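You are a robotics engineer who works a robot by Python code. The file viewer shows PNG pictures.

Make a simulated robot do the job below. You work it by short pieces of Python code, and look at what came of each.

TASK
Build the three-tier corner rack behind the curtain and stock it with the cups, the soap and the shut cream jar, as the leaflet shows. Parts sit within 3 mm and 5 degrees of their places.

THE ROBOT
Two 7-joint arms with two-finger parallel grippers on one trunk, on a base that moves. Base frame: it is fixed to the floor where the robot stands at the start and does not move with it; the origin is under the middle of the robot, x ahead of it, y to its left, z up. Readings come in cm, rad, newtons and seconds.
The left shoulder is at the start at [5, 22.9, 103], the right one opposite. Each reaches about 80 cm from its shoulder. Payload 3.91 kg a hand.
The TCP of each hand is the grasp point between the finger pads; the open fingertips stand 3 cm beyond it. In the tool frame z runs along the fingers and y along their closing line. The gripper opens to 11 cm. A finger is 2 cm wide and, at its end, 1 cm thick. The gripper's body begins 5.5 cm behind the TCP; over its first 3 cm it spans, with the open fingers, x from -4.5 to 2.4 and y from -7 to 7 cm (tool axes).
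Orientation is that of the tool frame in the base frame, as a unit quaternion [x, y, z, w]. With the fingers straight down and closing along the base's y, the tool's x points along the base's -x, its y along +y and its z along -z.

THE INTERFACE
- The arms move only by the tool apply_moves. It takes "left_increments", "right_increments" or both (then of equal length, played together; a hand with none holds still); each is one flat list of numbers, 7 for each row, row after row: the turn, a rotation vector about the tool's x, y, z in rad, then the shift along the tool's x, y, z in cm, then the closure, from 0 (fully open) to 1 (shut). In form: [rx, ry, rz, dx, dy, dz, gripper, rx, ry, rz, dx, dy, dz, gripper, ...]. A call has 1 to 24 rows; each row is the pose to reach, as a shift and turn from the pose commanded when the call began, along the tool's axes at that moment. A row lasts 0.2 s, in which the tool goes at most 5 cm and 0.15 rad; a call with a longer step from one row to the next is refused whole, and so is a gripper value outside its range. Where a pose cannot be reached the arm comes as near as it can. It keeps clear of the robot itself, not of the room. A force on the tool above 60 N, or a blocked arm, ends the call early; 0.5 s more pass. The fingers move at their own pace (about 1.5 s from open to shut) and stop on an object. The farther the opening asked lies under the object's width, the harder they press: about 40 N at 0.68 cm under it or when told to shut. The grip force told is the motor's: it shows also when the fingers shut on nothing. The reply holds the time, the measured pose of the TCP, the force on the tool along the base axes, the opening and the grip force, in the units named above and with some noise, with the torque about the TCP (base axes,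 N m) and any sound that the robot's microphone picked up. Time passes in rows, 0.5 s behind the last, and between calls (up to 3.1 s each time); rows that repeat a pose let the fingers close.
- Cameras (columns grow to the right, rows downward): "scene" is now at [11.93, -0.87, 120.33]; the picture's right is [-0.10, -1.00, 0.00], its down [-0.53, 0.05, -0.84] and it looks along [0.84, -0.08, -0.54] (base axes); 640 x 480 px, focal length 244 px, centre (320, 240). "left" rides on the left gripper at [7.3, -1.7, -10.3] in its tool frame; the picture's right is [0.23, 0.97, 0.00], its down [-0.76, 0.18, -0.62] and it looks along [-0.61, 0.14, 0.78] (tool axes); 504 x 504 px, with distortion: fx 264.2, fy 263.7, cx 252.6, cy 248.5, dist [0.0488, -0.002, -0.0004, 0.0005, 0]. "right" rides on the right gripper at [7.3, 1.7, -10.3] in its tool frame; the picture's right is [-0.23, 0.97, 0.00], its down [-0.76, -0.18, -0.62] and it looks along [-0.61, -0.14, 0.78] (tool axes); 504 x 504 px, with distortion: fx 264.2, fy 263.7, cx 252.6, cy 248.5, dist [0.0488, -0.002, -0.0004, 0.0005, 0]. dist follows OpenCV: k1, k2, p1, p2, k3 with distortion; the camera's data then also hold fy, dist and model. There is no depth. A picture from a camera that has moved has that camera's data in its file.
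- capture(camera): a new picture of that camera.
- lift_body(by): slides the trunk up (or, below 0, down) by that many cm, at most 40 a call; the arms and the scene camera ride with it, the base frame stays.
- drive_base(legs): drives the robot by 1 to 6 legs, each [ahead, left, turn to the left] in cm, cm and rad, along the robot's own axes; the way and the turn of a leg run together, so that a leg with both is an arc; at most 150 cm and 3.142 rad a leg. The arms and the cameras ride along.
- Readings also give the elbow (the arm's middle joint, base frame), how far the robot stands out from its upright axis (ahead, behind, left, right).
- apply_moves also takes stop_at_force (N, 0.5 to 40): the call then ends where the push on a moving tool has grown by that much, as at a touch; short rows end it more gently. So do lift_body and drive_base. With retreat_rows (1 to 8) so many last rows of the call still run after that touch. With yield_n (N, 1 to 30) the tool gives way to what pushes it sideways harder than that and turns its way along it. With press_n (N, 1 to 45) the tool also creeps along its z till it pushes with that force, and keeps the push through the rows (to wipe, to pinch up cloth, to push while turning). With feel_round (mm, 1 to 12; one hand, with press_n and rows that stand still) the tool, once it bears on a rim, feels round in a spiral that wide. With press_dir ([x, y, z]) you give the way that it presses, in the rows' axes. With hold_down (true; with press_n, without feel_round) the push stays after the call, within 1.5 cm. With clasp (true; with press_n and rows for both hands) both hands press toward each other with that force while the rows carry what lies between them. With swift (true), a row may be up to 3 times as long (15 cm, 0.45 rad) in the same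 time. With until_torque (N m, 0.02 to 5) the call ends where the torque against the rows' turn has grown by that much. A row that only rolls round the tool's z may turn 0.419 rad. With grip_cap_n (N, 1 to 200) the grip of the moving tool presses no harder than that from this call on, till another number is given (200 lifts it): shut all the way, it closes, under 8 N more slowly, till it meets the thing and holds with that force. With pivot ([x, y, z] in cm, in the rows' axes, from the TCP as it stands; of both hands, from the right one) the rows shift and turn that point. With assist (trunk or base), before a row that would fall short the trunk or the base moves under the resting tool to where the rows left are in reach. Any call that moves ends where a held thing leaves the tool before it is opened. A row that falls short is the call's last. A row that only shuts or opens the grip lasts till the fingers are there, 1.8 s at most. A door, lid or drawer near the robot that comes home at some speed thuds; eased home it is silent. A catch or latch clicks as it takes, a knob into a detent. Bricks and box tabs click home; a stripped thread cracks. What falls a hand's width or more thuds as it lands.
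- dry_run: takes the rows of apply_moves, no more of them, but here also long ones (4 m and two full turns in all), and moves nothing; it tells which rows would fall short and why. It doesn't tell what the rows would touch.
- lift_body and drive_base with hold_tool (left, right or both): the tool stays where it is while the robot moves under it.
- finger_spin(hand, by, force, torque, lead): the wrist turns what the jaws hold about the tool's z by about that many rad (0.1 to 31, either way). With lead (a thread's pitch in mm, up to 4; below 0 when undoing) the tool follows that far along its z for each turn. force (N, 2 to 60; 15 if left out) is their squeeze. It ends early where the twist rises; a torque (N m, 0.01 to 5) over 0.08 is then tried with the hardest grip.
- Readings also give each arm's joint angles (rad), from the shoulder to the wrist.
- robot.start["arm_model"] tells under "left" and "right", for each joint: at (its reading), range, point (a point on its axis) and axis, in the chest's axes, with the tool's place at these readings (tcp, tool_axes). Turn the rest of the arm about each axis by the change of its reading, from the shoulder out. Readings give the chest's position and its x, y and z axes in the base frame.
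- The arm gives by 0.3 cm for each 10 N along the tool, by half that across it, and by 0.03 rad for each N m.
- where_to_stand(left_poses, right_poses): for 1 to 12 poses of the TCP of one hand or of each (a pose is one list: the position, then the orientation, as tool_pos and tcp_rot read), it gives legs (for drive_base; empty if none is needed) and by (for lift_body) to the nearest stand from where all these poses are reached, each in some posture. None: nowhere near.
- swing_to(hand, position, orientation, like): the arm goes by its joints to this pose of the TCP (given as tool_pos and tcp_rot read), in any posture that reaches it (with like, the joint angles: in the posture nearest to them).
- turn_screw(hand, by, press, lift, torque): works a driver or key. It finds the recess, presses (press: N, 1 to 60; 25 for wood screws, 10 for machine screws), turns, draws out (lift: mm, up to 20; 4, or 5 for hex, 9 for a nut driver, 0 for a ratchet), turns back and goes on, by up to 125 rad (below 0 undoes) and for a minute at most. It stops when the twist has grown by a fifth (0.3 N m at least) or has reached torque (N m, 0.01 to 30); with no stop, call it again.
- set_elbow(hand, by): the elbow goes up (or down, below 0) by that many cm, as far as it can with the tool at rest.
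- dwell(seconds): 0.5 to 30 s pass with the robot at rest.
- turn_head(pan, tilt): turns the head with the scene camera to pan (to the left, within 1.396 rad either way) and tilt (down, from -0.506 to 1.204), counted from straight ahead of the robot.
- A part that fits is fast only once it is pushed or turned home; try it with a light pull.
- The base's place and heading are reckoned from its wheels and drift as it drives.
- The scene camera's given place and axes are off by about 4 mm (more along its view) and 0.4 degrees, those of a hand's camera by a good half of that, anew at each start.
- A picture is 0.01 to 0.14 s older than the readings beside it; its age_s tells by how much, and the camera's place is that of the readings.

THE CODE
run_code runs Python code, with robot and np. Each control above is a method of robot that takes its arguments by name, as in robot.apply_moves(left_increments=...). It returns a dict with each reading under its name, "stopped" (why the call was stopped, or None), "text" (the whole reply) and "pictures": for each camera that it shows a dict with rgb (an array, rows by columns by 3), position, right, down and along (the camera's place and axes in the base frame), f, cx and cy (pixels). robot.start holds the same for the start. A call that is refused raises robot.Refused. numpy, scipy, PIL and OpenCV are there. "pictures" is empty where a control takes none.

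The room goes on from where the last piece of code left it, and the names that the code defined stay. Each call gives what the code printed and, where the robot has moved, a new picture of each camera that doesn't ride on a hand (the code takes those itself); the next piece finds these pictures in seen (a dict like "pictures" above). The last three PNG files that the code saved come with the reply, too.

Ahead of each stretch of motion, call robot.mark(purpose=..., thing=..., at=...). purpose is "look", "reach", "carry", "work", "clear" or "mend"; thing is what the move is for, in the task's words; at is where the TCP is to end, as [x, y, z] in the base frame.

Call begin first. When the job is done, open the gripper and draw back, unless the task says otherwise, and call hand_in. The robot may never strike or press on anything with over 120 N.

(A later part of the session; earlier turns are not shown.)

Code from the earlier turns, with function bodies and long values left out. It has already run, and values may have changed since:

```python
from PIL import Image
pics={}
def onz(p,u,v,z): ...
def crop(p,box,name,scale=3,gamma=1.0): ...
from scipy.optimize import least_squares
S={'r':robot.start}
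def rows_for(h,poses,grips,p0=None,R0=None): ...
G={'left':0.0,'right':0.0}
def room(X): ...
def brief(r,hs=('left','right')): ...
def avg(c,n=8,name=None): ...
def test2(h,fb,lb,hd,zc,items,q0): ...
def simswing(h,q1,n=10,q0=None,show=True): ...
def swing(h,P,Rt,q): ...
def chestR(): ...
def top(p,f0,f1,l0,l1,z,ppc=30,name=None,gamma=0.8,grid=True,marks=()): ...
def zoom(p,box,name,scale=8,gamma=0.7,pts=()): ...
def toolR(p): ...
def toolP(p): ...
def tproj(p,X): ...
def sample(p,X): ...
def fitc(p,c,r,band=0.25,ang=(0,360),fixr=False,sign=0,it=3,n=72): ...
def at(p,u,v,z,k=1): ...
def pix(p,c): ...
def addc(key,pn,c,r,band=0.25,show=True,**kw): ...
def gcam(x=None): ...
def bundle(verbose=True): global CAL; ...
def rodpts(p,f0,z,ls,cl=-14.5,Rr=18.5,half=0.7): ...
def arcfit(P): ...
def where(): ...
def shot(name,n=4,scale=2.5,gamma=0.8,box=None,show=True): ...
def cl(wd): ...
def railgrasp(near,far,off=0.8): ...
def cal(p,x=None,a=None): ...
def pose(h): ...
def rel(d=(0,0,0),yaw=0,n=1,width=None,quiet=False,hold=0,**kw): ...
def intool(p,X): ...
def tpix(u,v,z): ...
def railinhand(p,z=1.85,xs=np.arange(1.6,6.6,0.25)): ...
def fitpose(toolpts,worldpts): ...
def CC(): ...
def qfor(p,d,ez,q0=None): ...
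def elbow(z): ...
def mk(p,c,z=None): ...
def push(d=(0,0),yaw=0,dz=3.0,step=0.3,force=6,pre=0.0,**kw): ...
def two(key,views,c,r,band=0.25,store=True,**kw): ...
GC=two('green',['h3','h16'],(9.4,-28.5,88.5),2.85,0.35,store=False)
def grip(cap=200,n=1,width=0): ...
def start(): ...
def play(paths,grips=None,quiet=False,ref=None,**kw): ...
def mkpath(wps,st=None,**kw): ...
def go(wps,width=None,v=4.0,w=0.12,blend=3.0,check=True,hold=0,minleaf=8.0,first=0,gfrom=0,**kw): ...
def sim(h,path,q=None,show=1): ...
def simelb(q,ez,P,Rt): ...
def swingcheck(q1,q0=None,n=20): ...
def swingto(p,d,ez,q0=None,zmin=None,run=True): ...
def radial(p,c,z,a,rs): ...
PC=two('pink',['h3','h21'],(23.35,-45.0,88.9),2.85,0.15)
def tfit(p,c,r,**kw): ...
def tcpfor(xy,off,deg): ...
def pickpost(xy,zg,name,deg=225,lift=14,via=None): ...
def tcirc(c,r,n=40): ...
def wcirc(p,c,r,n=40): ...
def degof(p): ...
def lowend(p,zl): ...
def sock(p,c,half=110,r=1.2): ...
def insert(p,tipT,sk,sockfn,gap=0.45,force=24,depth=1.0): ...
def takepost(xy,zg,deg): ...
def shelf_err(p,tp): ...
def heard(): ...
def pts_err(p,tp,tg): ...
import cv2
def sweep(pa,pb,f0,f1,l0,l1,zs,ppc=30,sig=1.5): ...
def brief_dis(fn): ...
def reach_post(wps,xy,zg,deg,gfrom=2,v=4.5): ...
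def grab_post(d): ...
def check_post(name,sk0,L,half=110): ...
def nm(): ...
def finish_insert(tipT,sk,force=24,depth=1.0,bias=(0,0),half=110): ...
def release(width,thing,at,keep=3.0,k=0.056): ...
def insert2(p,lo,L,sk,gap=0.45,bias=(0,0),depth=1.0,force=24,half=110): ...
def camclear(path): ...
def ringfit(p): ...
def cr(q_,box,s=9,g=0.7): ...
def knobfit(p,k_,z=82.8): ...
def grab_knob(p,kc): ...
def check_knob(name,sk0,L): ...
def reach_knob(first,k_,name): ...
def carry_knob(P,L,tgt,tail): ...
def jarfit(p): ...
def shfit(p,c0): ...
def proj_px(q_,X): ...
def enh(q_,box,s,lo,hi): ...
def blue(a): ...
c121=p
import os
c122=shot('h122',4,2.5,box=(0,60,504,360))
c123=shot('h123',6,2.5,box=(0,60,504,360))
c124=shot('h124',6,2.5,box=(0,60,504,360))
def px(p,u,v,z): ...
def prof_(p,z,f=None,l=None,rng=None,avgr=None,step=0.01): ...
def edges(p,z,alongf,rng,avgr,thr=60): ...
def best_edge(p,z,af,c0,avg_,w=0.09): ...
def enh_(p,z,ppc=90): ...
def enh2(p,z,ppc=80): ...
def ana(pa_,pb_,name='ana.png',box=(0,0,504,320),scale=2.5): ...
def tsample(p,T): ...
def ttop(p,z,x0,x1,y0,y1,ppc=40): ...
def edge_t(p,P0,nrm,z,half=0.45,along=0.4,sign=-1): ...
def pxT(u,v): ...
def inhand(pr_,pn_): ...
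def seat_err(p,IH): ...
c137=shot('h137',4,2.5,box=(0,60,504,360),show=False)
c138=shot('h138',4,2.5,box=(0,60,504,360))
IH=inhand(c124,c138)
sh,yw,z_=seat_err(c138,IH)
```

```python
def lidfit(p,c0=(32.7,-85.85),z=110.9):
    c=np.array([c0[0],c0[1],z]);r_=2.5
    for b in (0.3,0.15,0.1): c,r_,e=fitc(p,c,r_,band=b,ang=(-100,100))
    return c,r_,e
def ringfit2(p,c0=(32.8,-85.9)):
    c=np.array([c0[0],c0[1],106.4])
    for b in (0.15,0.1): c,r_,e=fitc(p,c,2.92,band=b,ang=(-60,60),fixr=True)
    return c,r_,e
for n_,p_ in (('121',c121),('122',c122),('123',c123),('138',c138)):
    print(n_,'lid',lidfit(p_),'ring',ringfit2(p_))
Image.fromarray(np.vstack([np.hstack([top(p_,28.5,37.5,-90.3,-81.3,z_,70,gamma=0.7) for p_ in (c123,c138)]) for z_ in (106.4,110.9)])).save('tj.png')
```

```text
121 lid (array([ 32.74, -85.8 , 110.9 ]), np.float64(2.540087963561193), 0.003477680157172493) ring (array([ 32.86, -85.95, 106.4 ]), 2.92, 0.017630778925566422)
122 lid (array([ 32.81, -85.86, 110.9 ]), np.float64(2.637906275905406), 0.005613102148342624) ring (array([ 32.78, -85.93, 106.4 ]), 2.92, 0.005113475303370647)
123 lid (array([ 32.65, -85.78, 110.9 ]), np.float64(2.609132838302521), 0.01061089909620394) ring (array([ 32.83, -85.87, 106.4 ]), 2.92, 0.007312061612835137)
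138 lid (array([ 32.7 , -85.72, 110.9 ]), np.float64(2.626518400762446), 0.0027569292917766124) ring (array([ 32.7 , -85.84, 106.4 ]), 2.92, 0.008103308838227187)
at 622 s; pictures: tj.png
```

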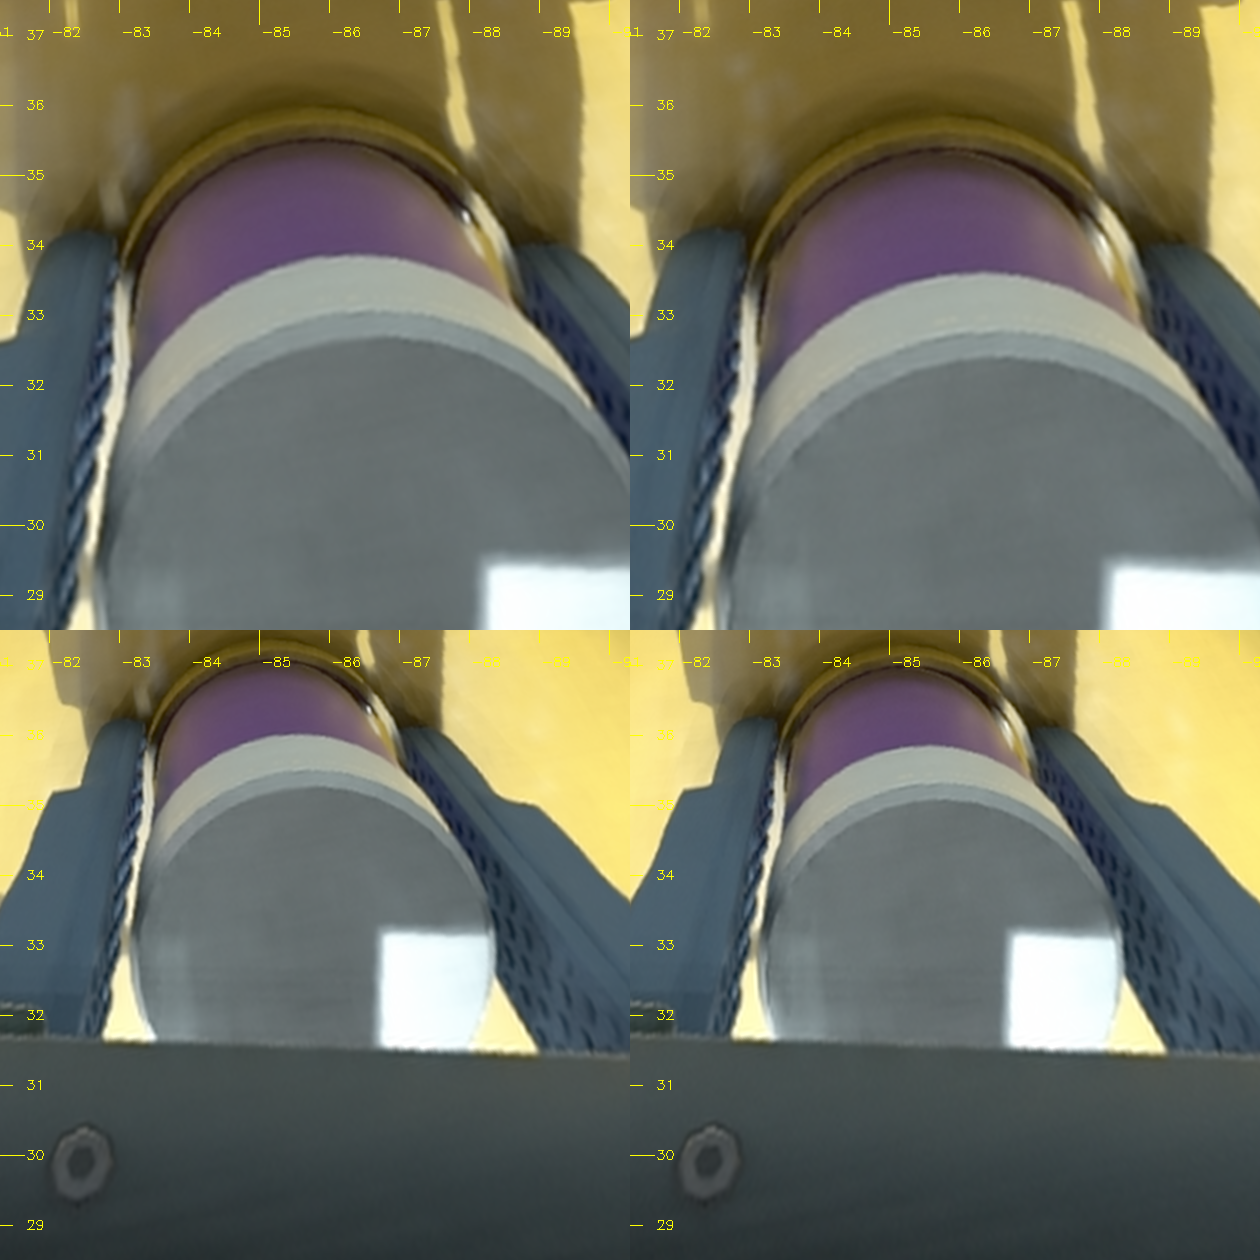

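```python
r=rel((0.10,0.04,0.0),0.05,n=1,hold=1,stop_at_force=4);heard()
c139=shot('h139',4,2.5,box=(0,60,504,360),show=False)
IH=inhand(c124,c139);sh,yw,z_=seat_err(c139,IH);print(z_)
```

```text
t=623.0 stopped=None
 left: room [ 32.8  -85.75 108.8 ] F [ 0.68 -1.15 -2.6 ] w 5.84 gf 40.1 elbow [ 21.62 -58.24 125.03] q [ 1.62  0.88 -1.51  1.36 -1.56  1.67  1.22]
TCP [ 32.83 -85.77 108.73] deg 357.96 tilt mrad [2.06 0.86]
HEARD: []
shift tool x,y -0.148 0.038, turn about tool z -0.38 deg res [-0.   -0.01 -0.02  0.03  0.01 -0.01 -0.03  0.01 -0.03]
pts [[30.24, -97.84, 104.11], [30.9, -73.78, 104.13], [42.6, -86.14, 104.15]] err [[0.15, -0.07], [0.07, -0.07], [0.11, -0.03]] yaw 0.19 shift [ 0.11 -0.06]
104.13027276141936
at 623 s; pictures: scene
```

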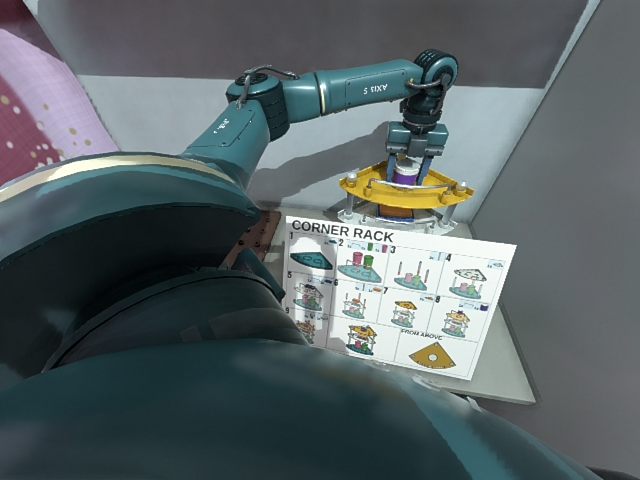

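```python
r=rel((0.11,0.0,-0.03),0.05,n=1,hold=1,stop_at_force=4);heard()
c140=shot('h140',4,2.5,box=(0,60,504,360),show=False)
IH=inhand(c124,c140);sh,yw,z_=seat_err(c140,IH);print(z_)
```

```text
t=623.7 stopped=None
 left: room [ 32.92 -85.89 108.85] F [-0.95 -0.3  -2.7 ] w 5.84 gf 40.2 elbow [ 21.48 -58.35 124.53] q [ 1.62  0.88 -1.51  1.35 -1.56  1.67  1.21]
TCP [ 33.   -85.83 108.79] deg 357.91 tilt mrad [-0.58 -0.04]
HEARD: []
shift tool x,y -0.149 0.038, turn about tool z -0.39 deg res [-0.   -0.01 -0.02  0.03  0.01 -0.01 -0.03  0.01 -0.03]
pts [[30.39, -97.89, 104.19], [31.07, -73.84, 104.19], [42.75, -86.21, 104.19]] err [[0.0, -0.01], [-0.1, -0.01], [-0.05, 0.04]] yaw 0.24 shift [-0.05 -0.  ]
104.19115983285404
at 624 s; pictures: scene
```

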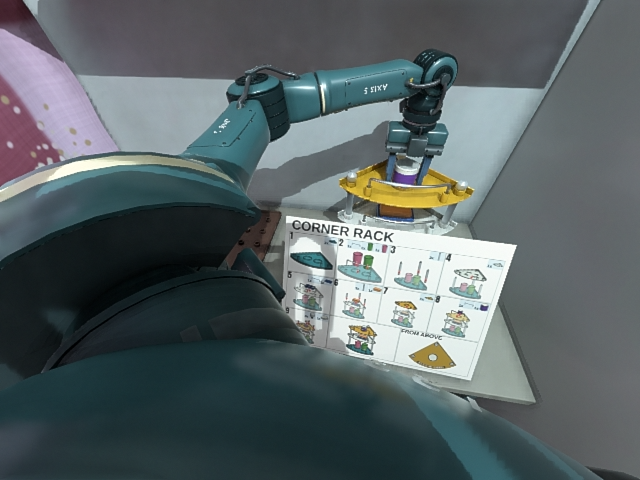

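```python
release(8.2,'yellow shelf',(38,-54,103));heard()
c141=shot('h141',6,2.5,box=(0,60,504,360))
IH=inhand(c124,c141);sh,yw,z_=seat_err(c141,IH)
print('lid',lidfit(c141),'ring',ringfit2(c141))
S['cmd']=None
wps=[((33.0,-85.8,116.5),358.0),((34.5,-61,116.0),364),((38,-54,103),370)]
path=mkpath(wps,v=4.0,w=0.12,blend=2.0)
q=sim('left',path,show=2);print(len(path),S['minleaf'],S['maxe'],camclear(path))
for P_,R_ in path: print(room(P_),end=' ')
d=robot.dry_run(left_increments=rows_for('left',path,[G['left']]*len(path),*pose('left')));print(d['text'])
```

```text
t=624.4 stopped=None
 left: room [ 32.93 -85.89 108.87] F [0.13 0.57 0.1 ] w 8.23 gf 0.0 elbow [ 21.61 -58.13 124.67] q [ 1.62  0.88 -1.51  1.35 -1.56  1.67  1.21]
HEARD: []
shift tool x,y -0.100 -0.088, turn about tool z -1.22 deg res [ 0.07  0.09  0.12 -0.01  0.02  0.06  0.11  0.13  0.25]
pts [[30.64, -97.81, 104.22], [30.96, -73.75, 104.21], [42.83, -85.94, 104.21]] err [[-0.24, -0.1], [0.01, -0.1], [-0.12, -0.23]] yaw -0.6 shift [-0.12 -0.12]
lid (array([ 32.82, -85.74, 110.9 ]), np.float64(2.6446931389220194), 0.0031379773504086085) ring (array([ 32.84, -85.85, 106.4 ]), 2.92, 0.006479074007869427)
sim 0 [ 33.01 -85.82 110.8 ] elb [ 21.46 -58.41 125.48] q [ 1.66  0.87 -1.5   1.34 -1.55  1.71  1.2 ] e0.00 leaf 17.3 least 17.3
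sim 2 [ 33.14 -83.55 116.45] elb [ 21.19 -57.14 127.51] q [ 1.76  0.91 -1.47  1.34 -1.51  1.83  1.19] e0.00 leaf 19.0 least 17.3
sim 4 [ 33.62 -75.62 116.29] elb [ 19.94 -50.3  126.61] q [ 1.77  1.13 -1.46  1.49 -1.51  1.86  1.15] e0.00 leaf 20.0 least 17.3
sim 6 [ 34.1  -67.68 116.13] elb [ 17.51 -44.49 125.61] q [ 1.78  1.34 -1.45  1.58 -1.52  1.89  1.06] e0.00 leaf 21.8 least 17.3
sim 8 [ 34.8  -60.46 114.86] elb [ 14.67 -40.18 124.52] q [ 1.78  1.51 -1.46  1.59 -1.55  1.89  0.94] e0.00 leaf 23.6 least 17.3
sim 10 [ 36.62 -56.75 108.11] elb [ 13.1  -38.35 123.67] q [ 1.68  1.59 -1.56  1.55 -1.58  1.69  0.86] e0.00 leaf 22.9 least 17.3
sim 12 [ 38. -54. 103.] elb [ 12.66 -37.89 123.37] q [ 1.6   1.61 -1.65  1.47 -1.57  1.52  0.81] e0.00 leaf 22.0 least 17.3
13 17.268488052110296 2.6173353856236008e-05 28.335671432253733
[ 33.01 -85.82 110.8 ] [ 33.   -85.8  114.77] [ 33.14 -83.55 116.45] [ 33.38 -79.59 116.37] [ 33.62 -75.62 116.29] [ 33.86 -71.65 116.21] [ 34.1  -67.68 116.13] [ 34.34 -63.71 116.05] [ 34.8  -60.46 114.86] [ 35.71 -58.59 111.52] [ 36.62 -56.75 108.11] [ 37.54 -54.92 104.7 ] [ 38. -54. 103.] every row is in reach
at 624 s; pictures: scene, h141.png
```

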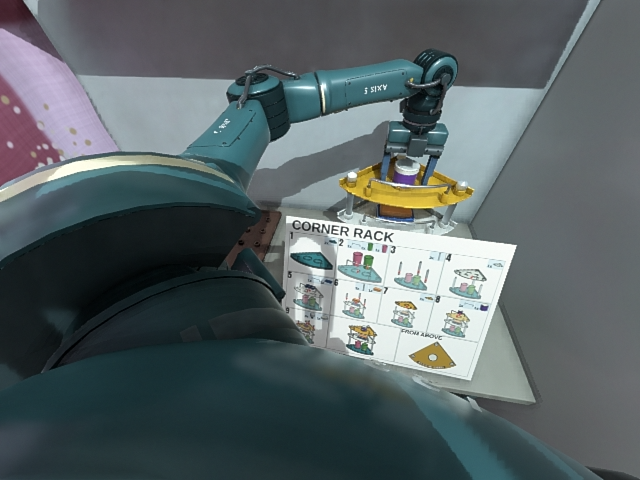

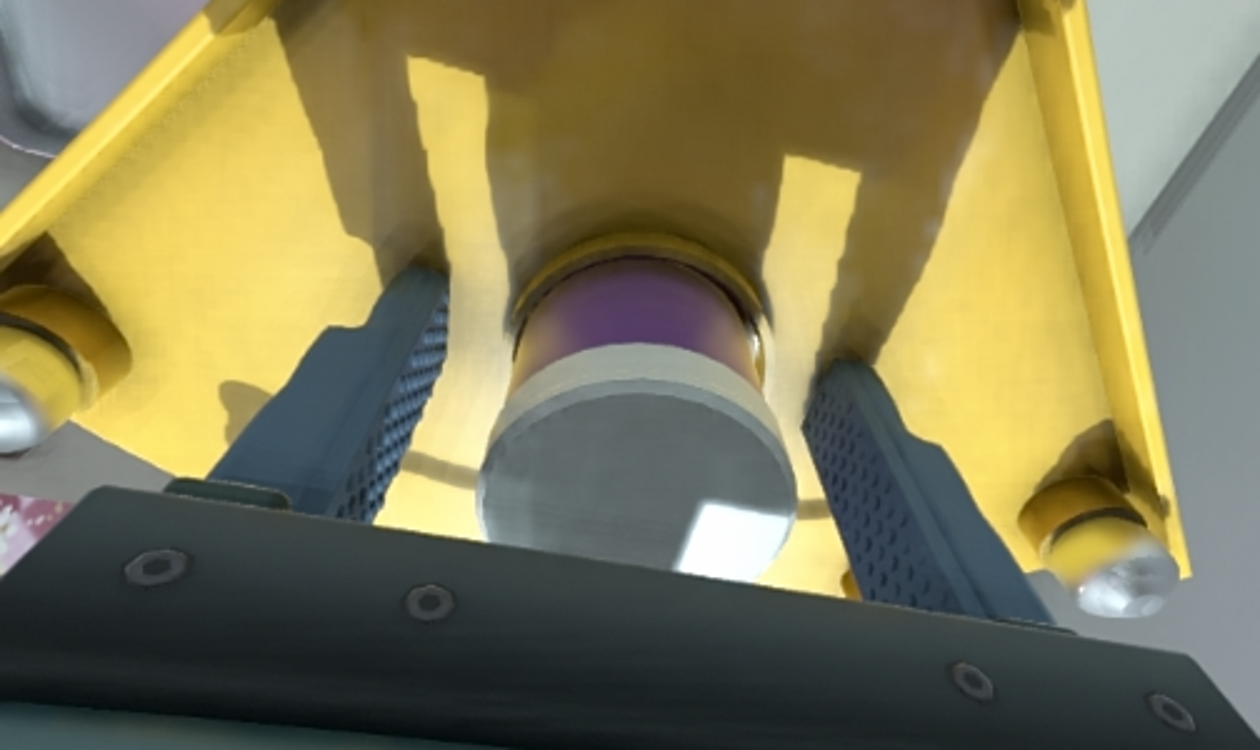

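```python
r=go(wps,v=4.0,blend=2.0,hold=1);heard()
c142=shot('h142',8,2.5,box=(0,0,504,400))
crop(c142,(370,150,504,340),'z142.png',6,0.7)
sc=avg('scene',8,'scF');crop(sc,(320,140,500,250),'scF.png',7,0.9)
```

```text
sim 12 [ 38. -54. 103.] elb [ 12.66 -37.89 123.37] q [ 1.6   1.61 -1.65  1.47 -1.57  1.52  0.81] e0.00 leaf 22.0 least 17.3
t=627.6 stopped=None
 left: room [ 37.99 -53.87 102.88] F [-0.85  0.04  0.3 ] w 8.23 gf 0.0 elbow [ 12.35 -37.72 123.63] q [ 1.5   1.61 -1.55  1.47 -1.56  1.51  0.81]
TCP [ 38.02 -53.77 102.94] deg 10.11 tilt mrad [-0.09 -3.38]
HEARD: []
at 628 s; pictures: scene, h142.png, z142.png, scF.png
```

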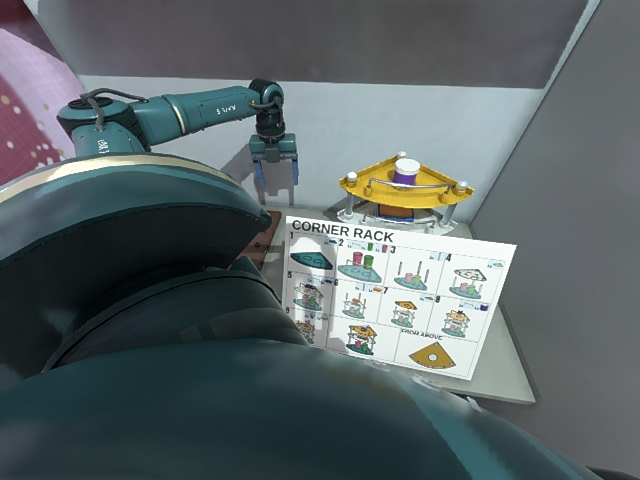

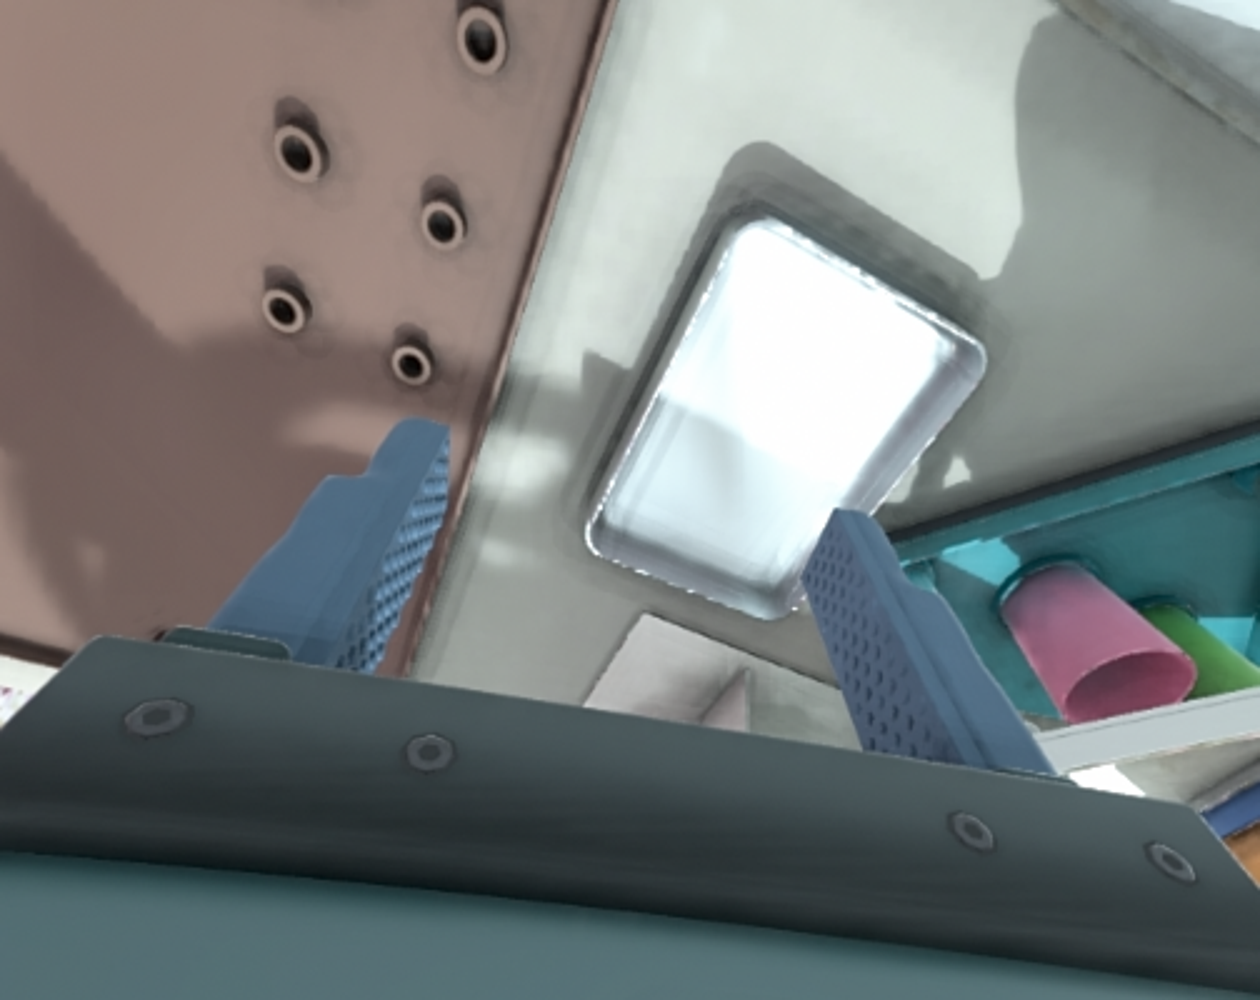

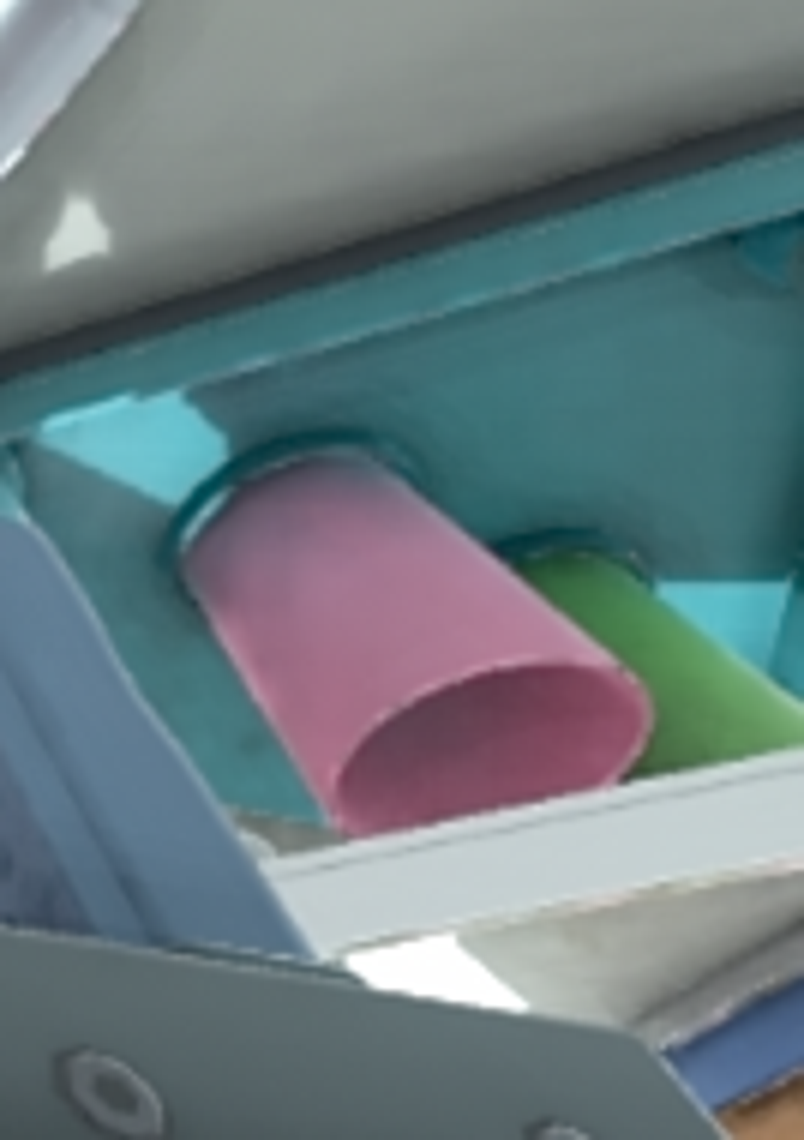

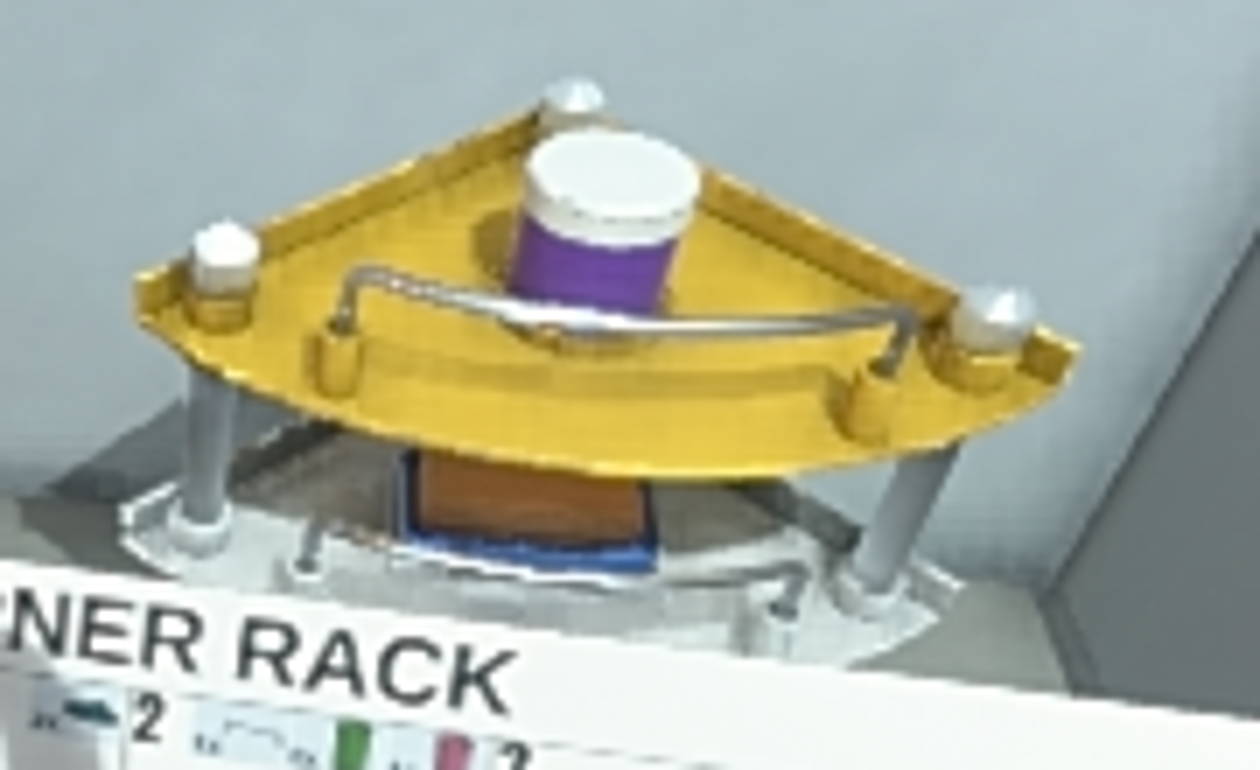

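```python
import glob,json as js
sj=sorted(glob.glob('pics/*_scene.json'),key=lambda s:int(os.path.basename(s).split('_')[0]))
print(len(sj))
cands=[]
for s_ in sj[-60:]:
    j_=js.load(open(s_));cands.append((s_,np.round(j_.get('position',[0,0,0]),2).tolist(),j_.get('time_s')))
print(cands[::3])
print('PC',PC,'GC',GC)
for k_ in ('h22','h23','h24','h25','h26','h27','h28'):
    print(k_,room(cal(pics[k_])['position']).round(1))
for z_ in (89.3,89.6,89.9,90.2,90.5,90.8):
    pts_=np.array([room(onz(c142,370+u/6,150+v/6,z_))[:2] for u,v in [(333,800),(360,745),(420,697),(500,668),(570,660),(630,675),(655,715),(640,757),(612,785),(338,828)]])
    s_=least_squares(lambda x:np.linalg.norm(pts_-x[:2],axis=1)-x[2],[32,-82,2.6]);print(z_,s_.x.round(2),np.abs(s_.fun).max().round(2))
```

```text
227
[('pics/997_scene.json', [104.04, -59.64, 138.62], None), ('pics/1013_scene.json', [104.06, -59.65, 138.62], None), ('pics/1039_scene.json', [104.07, -59.66, 138.66], None), ('pics/1074_scene.json', [104.07, -59.65, 138.65], None), ('pics/1098_scene.json', [103.86, -59.91, 138.82], None), ('pics/1134_scene.json', [103.89, -59.83, 138.68], None), ('pics/1170_scene.json', [103.99, -59.73, 138.67], None), ('pics/1199_scene.json', [104.04, -59.65, 138.74], None), ('pics/1222_scene.json', [104.05, -59.66, 138.73], None), ('pics/1244_scene.json', [104.06, -59.65, 138.84], None), ('pics/1263_scene.json', [104.06, -59.65, 138.84], None), ('pics/1282_scene.json', [104.04, -59.6, 138.85], None), ('pics/1302_scene.json', [104.06, -59.64, 138.87], None), ('pics/1331_scene.json', [104.06, -59.64, 138.89], None), ('pics/1358_scene.json', [104.06, -59.66, 138.9], None), ('pics/1384_scene.json', [104.09, -59.63, 138.88], None), ('pics/1405_scene.json', [104.09, -59.62, 138.88], None), ('pics/1433_scene.json',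 [104.05, -59.66, 138.89], None), ('pics/1436_scene.json', [104.05, -59.66, 138.89], None), ('pics/1439_scene.json', [104.05, -59.66, 138.89], None)]
PC (array([ 23.37, -44.99,  88.81]), np.float64(2.815)) GC (array([  9.72, -28.63,  88.89]), np.float64(2.66))
h22 [ 19.9 -50.9  98.9]
h23 [ 32.1 -89.5 102. ]
h24 [ 32.  -89.4 100. ]
h25 [ 27.3 -48.1 114.2]
h26 [ 27.9 -46.6 102.1]
h27 [ 36.1 -88.3 106.4]
h28 [ 36.  -88.6 104.3]
89.3 [ 32.44 -82.87   2.88] 0.07
89.6 [ 32.59 -82.46   2.84] 0.07
89.9 [ 32.74 -82.06   2.8 ] 0.07
90.2 [ 32.9  -81.65   2.77] 0.07
90.5 [ 33.05 -81.24   2.73] 0.07
90.8 [ 33.2  -80.84   2.7 ] 0.07
at 628 s; pictures: none, as the robot has not moved
```

```python
ims=[]
for s_ in ('pics/1222_scene.json',sj[-1]):
    im=np.array(Image.open(s_.replace('.json','.png')).convert('RGB'))[140:240,330:490]
    ims.append(cv2.resize(im,None,fx=7,fy=7,interpolation=cv2.INTER_CUBIC))
Image.fromarray(np.vstack(ims)).save('cmp.png')
brief(S['r'])
```

```text
t=627.6 stopped=None
 left: room [ 37.99 -53.87 102.88] F [-0.85  0.04  0.3 ] w 8.23 gf 0.0 elbow [ 12.35 -37.72 123.63] q [ 1.5   1.61 -1.55  1.47 -1.56  1.51  0.81]
 right: room [ -52.83 -101.84   46.1 ] F [ 0.09 -0.29  0.7 ] w 10.99 gf 0.0 elbow [-52.32 -97.69  94.88] q [-0.21  0.41 -0.79  0.48 -2.09  0.12 -0.74]
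at 628 s; pictures: cmp.png
```

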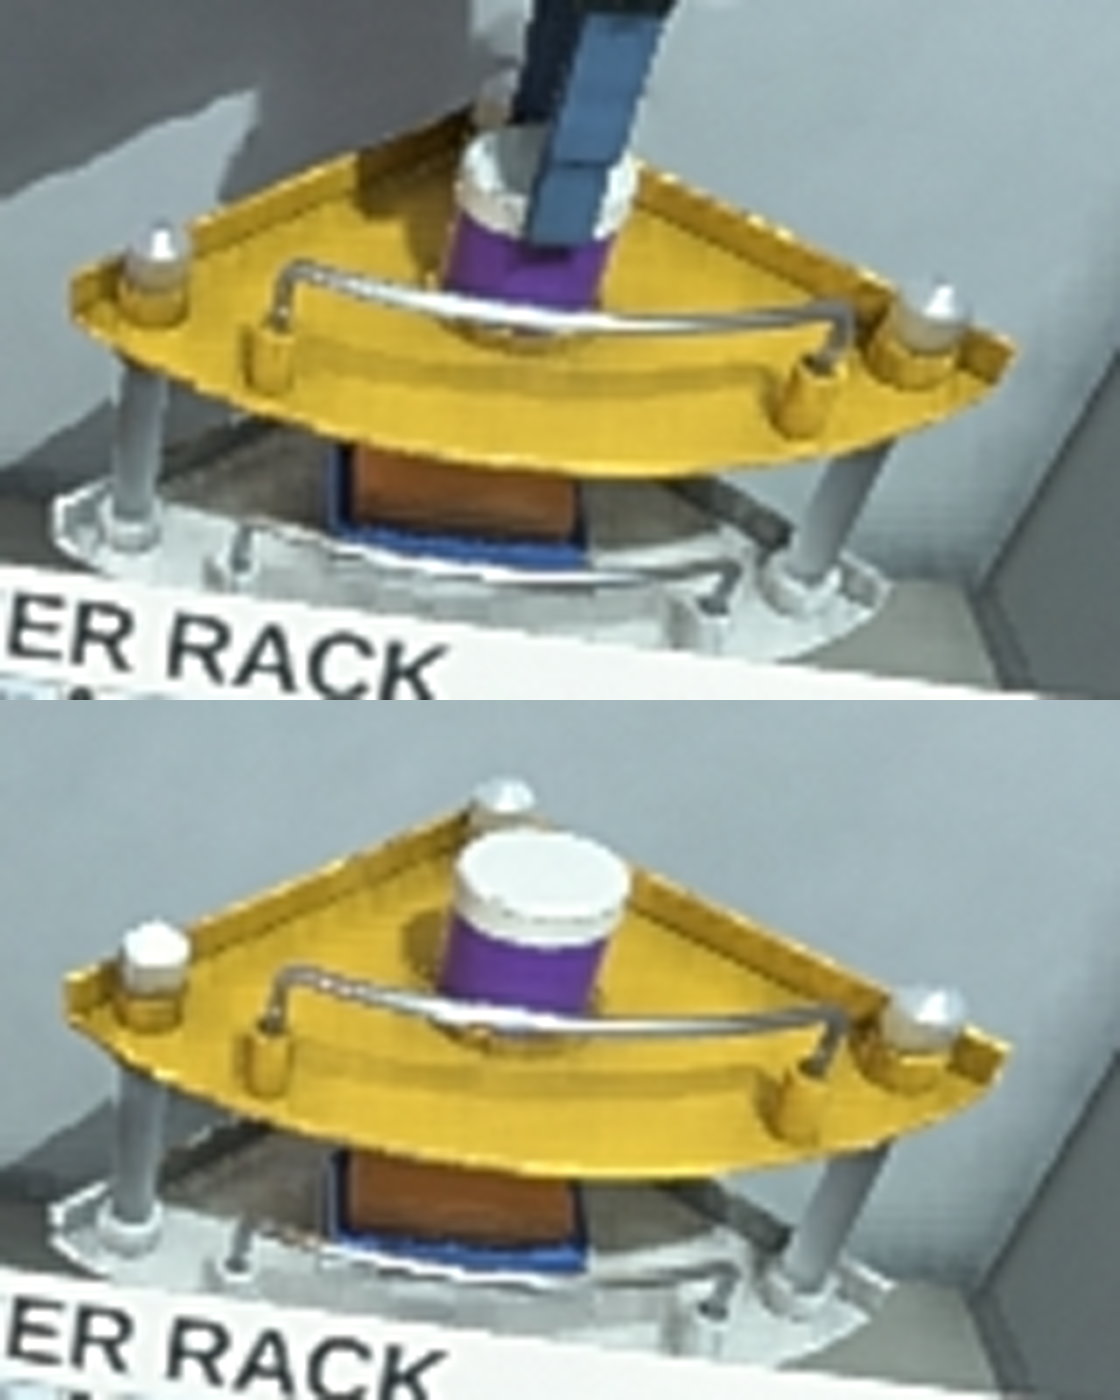

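Request:
hand_in()

```text
Handed in.
```

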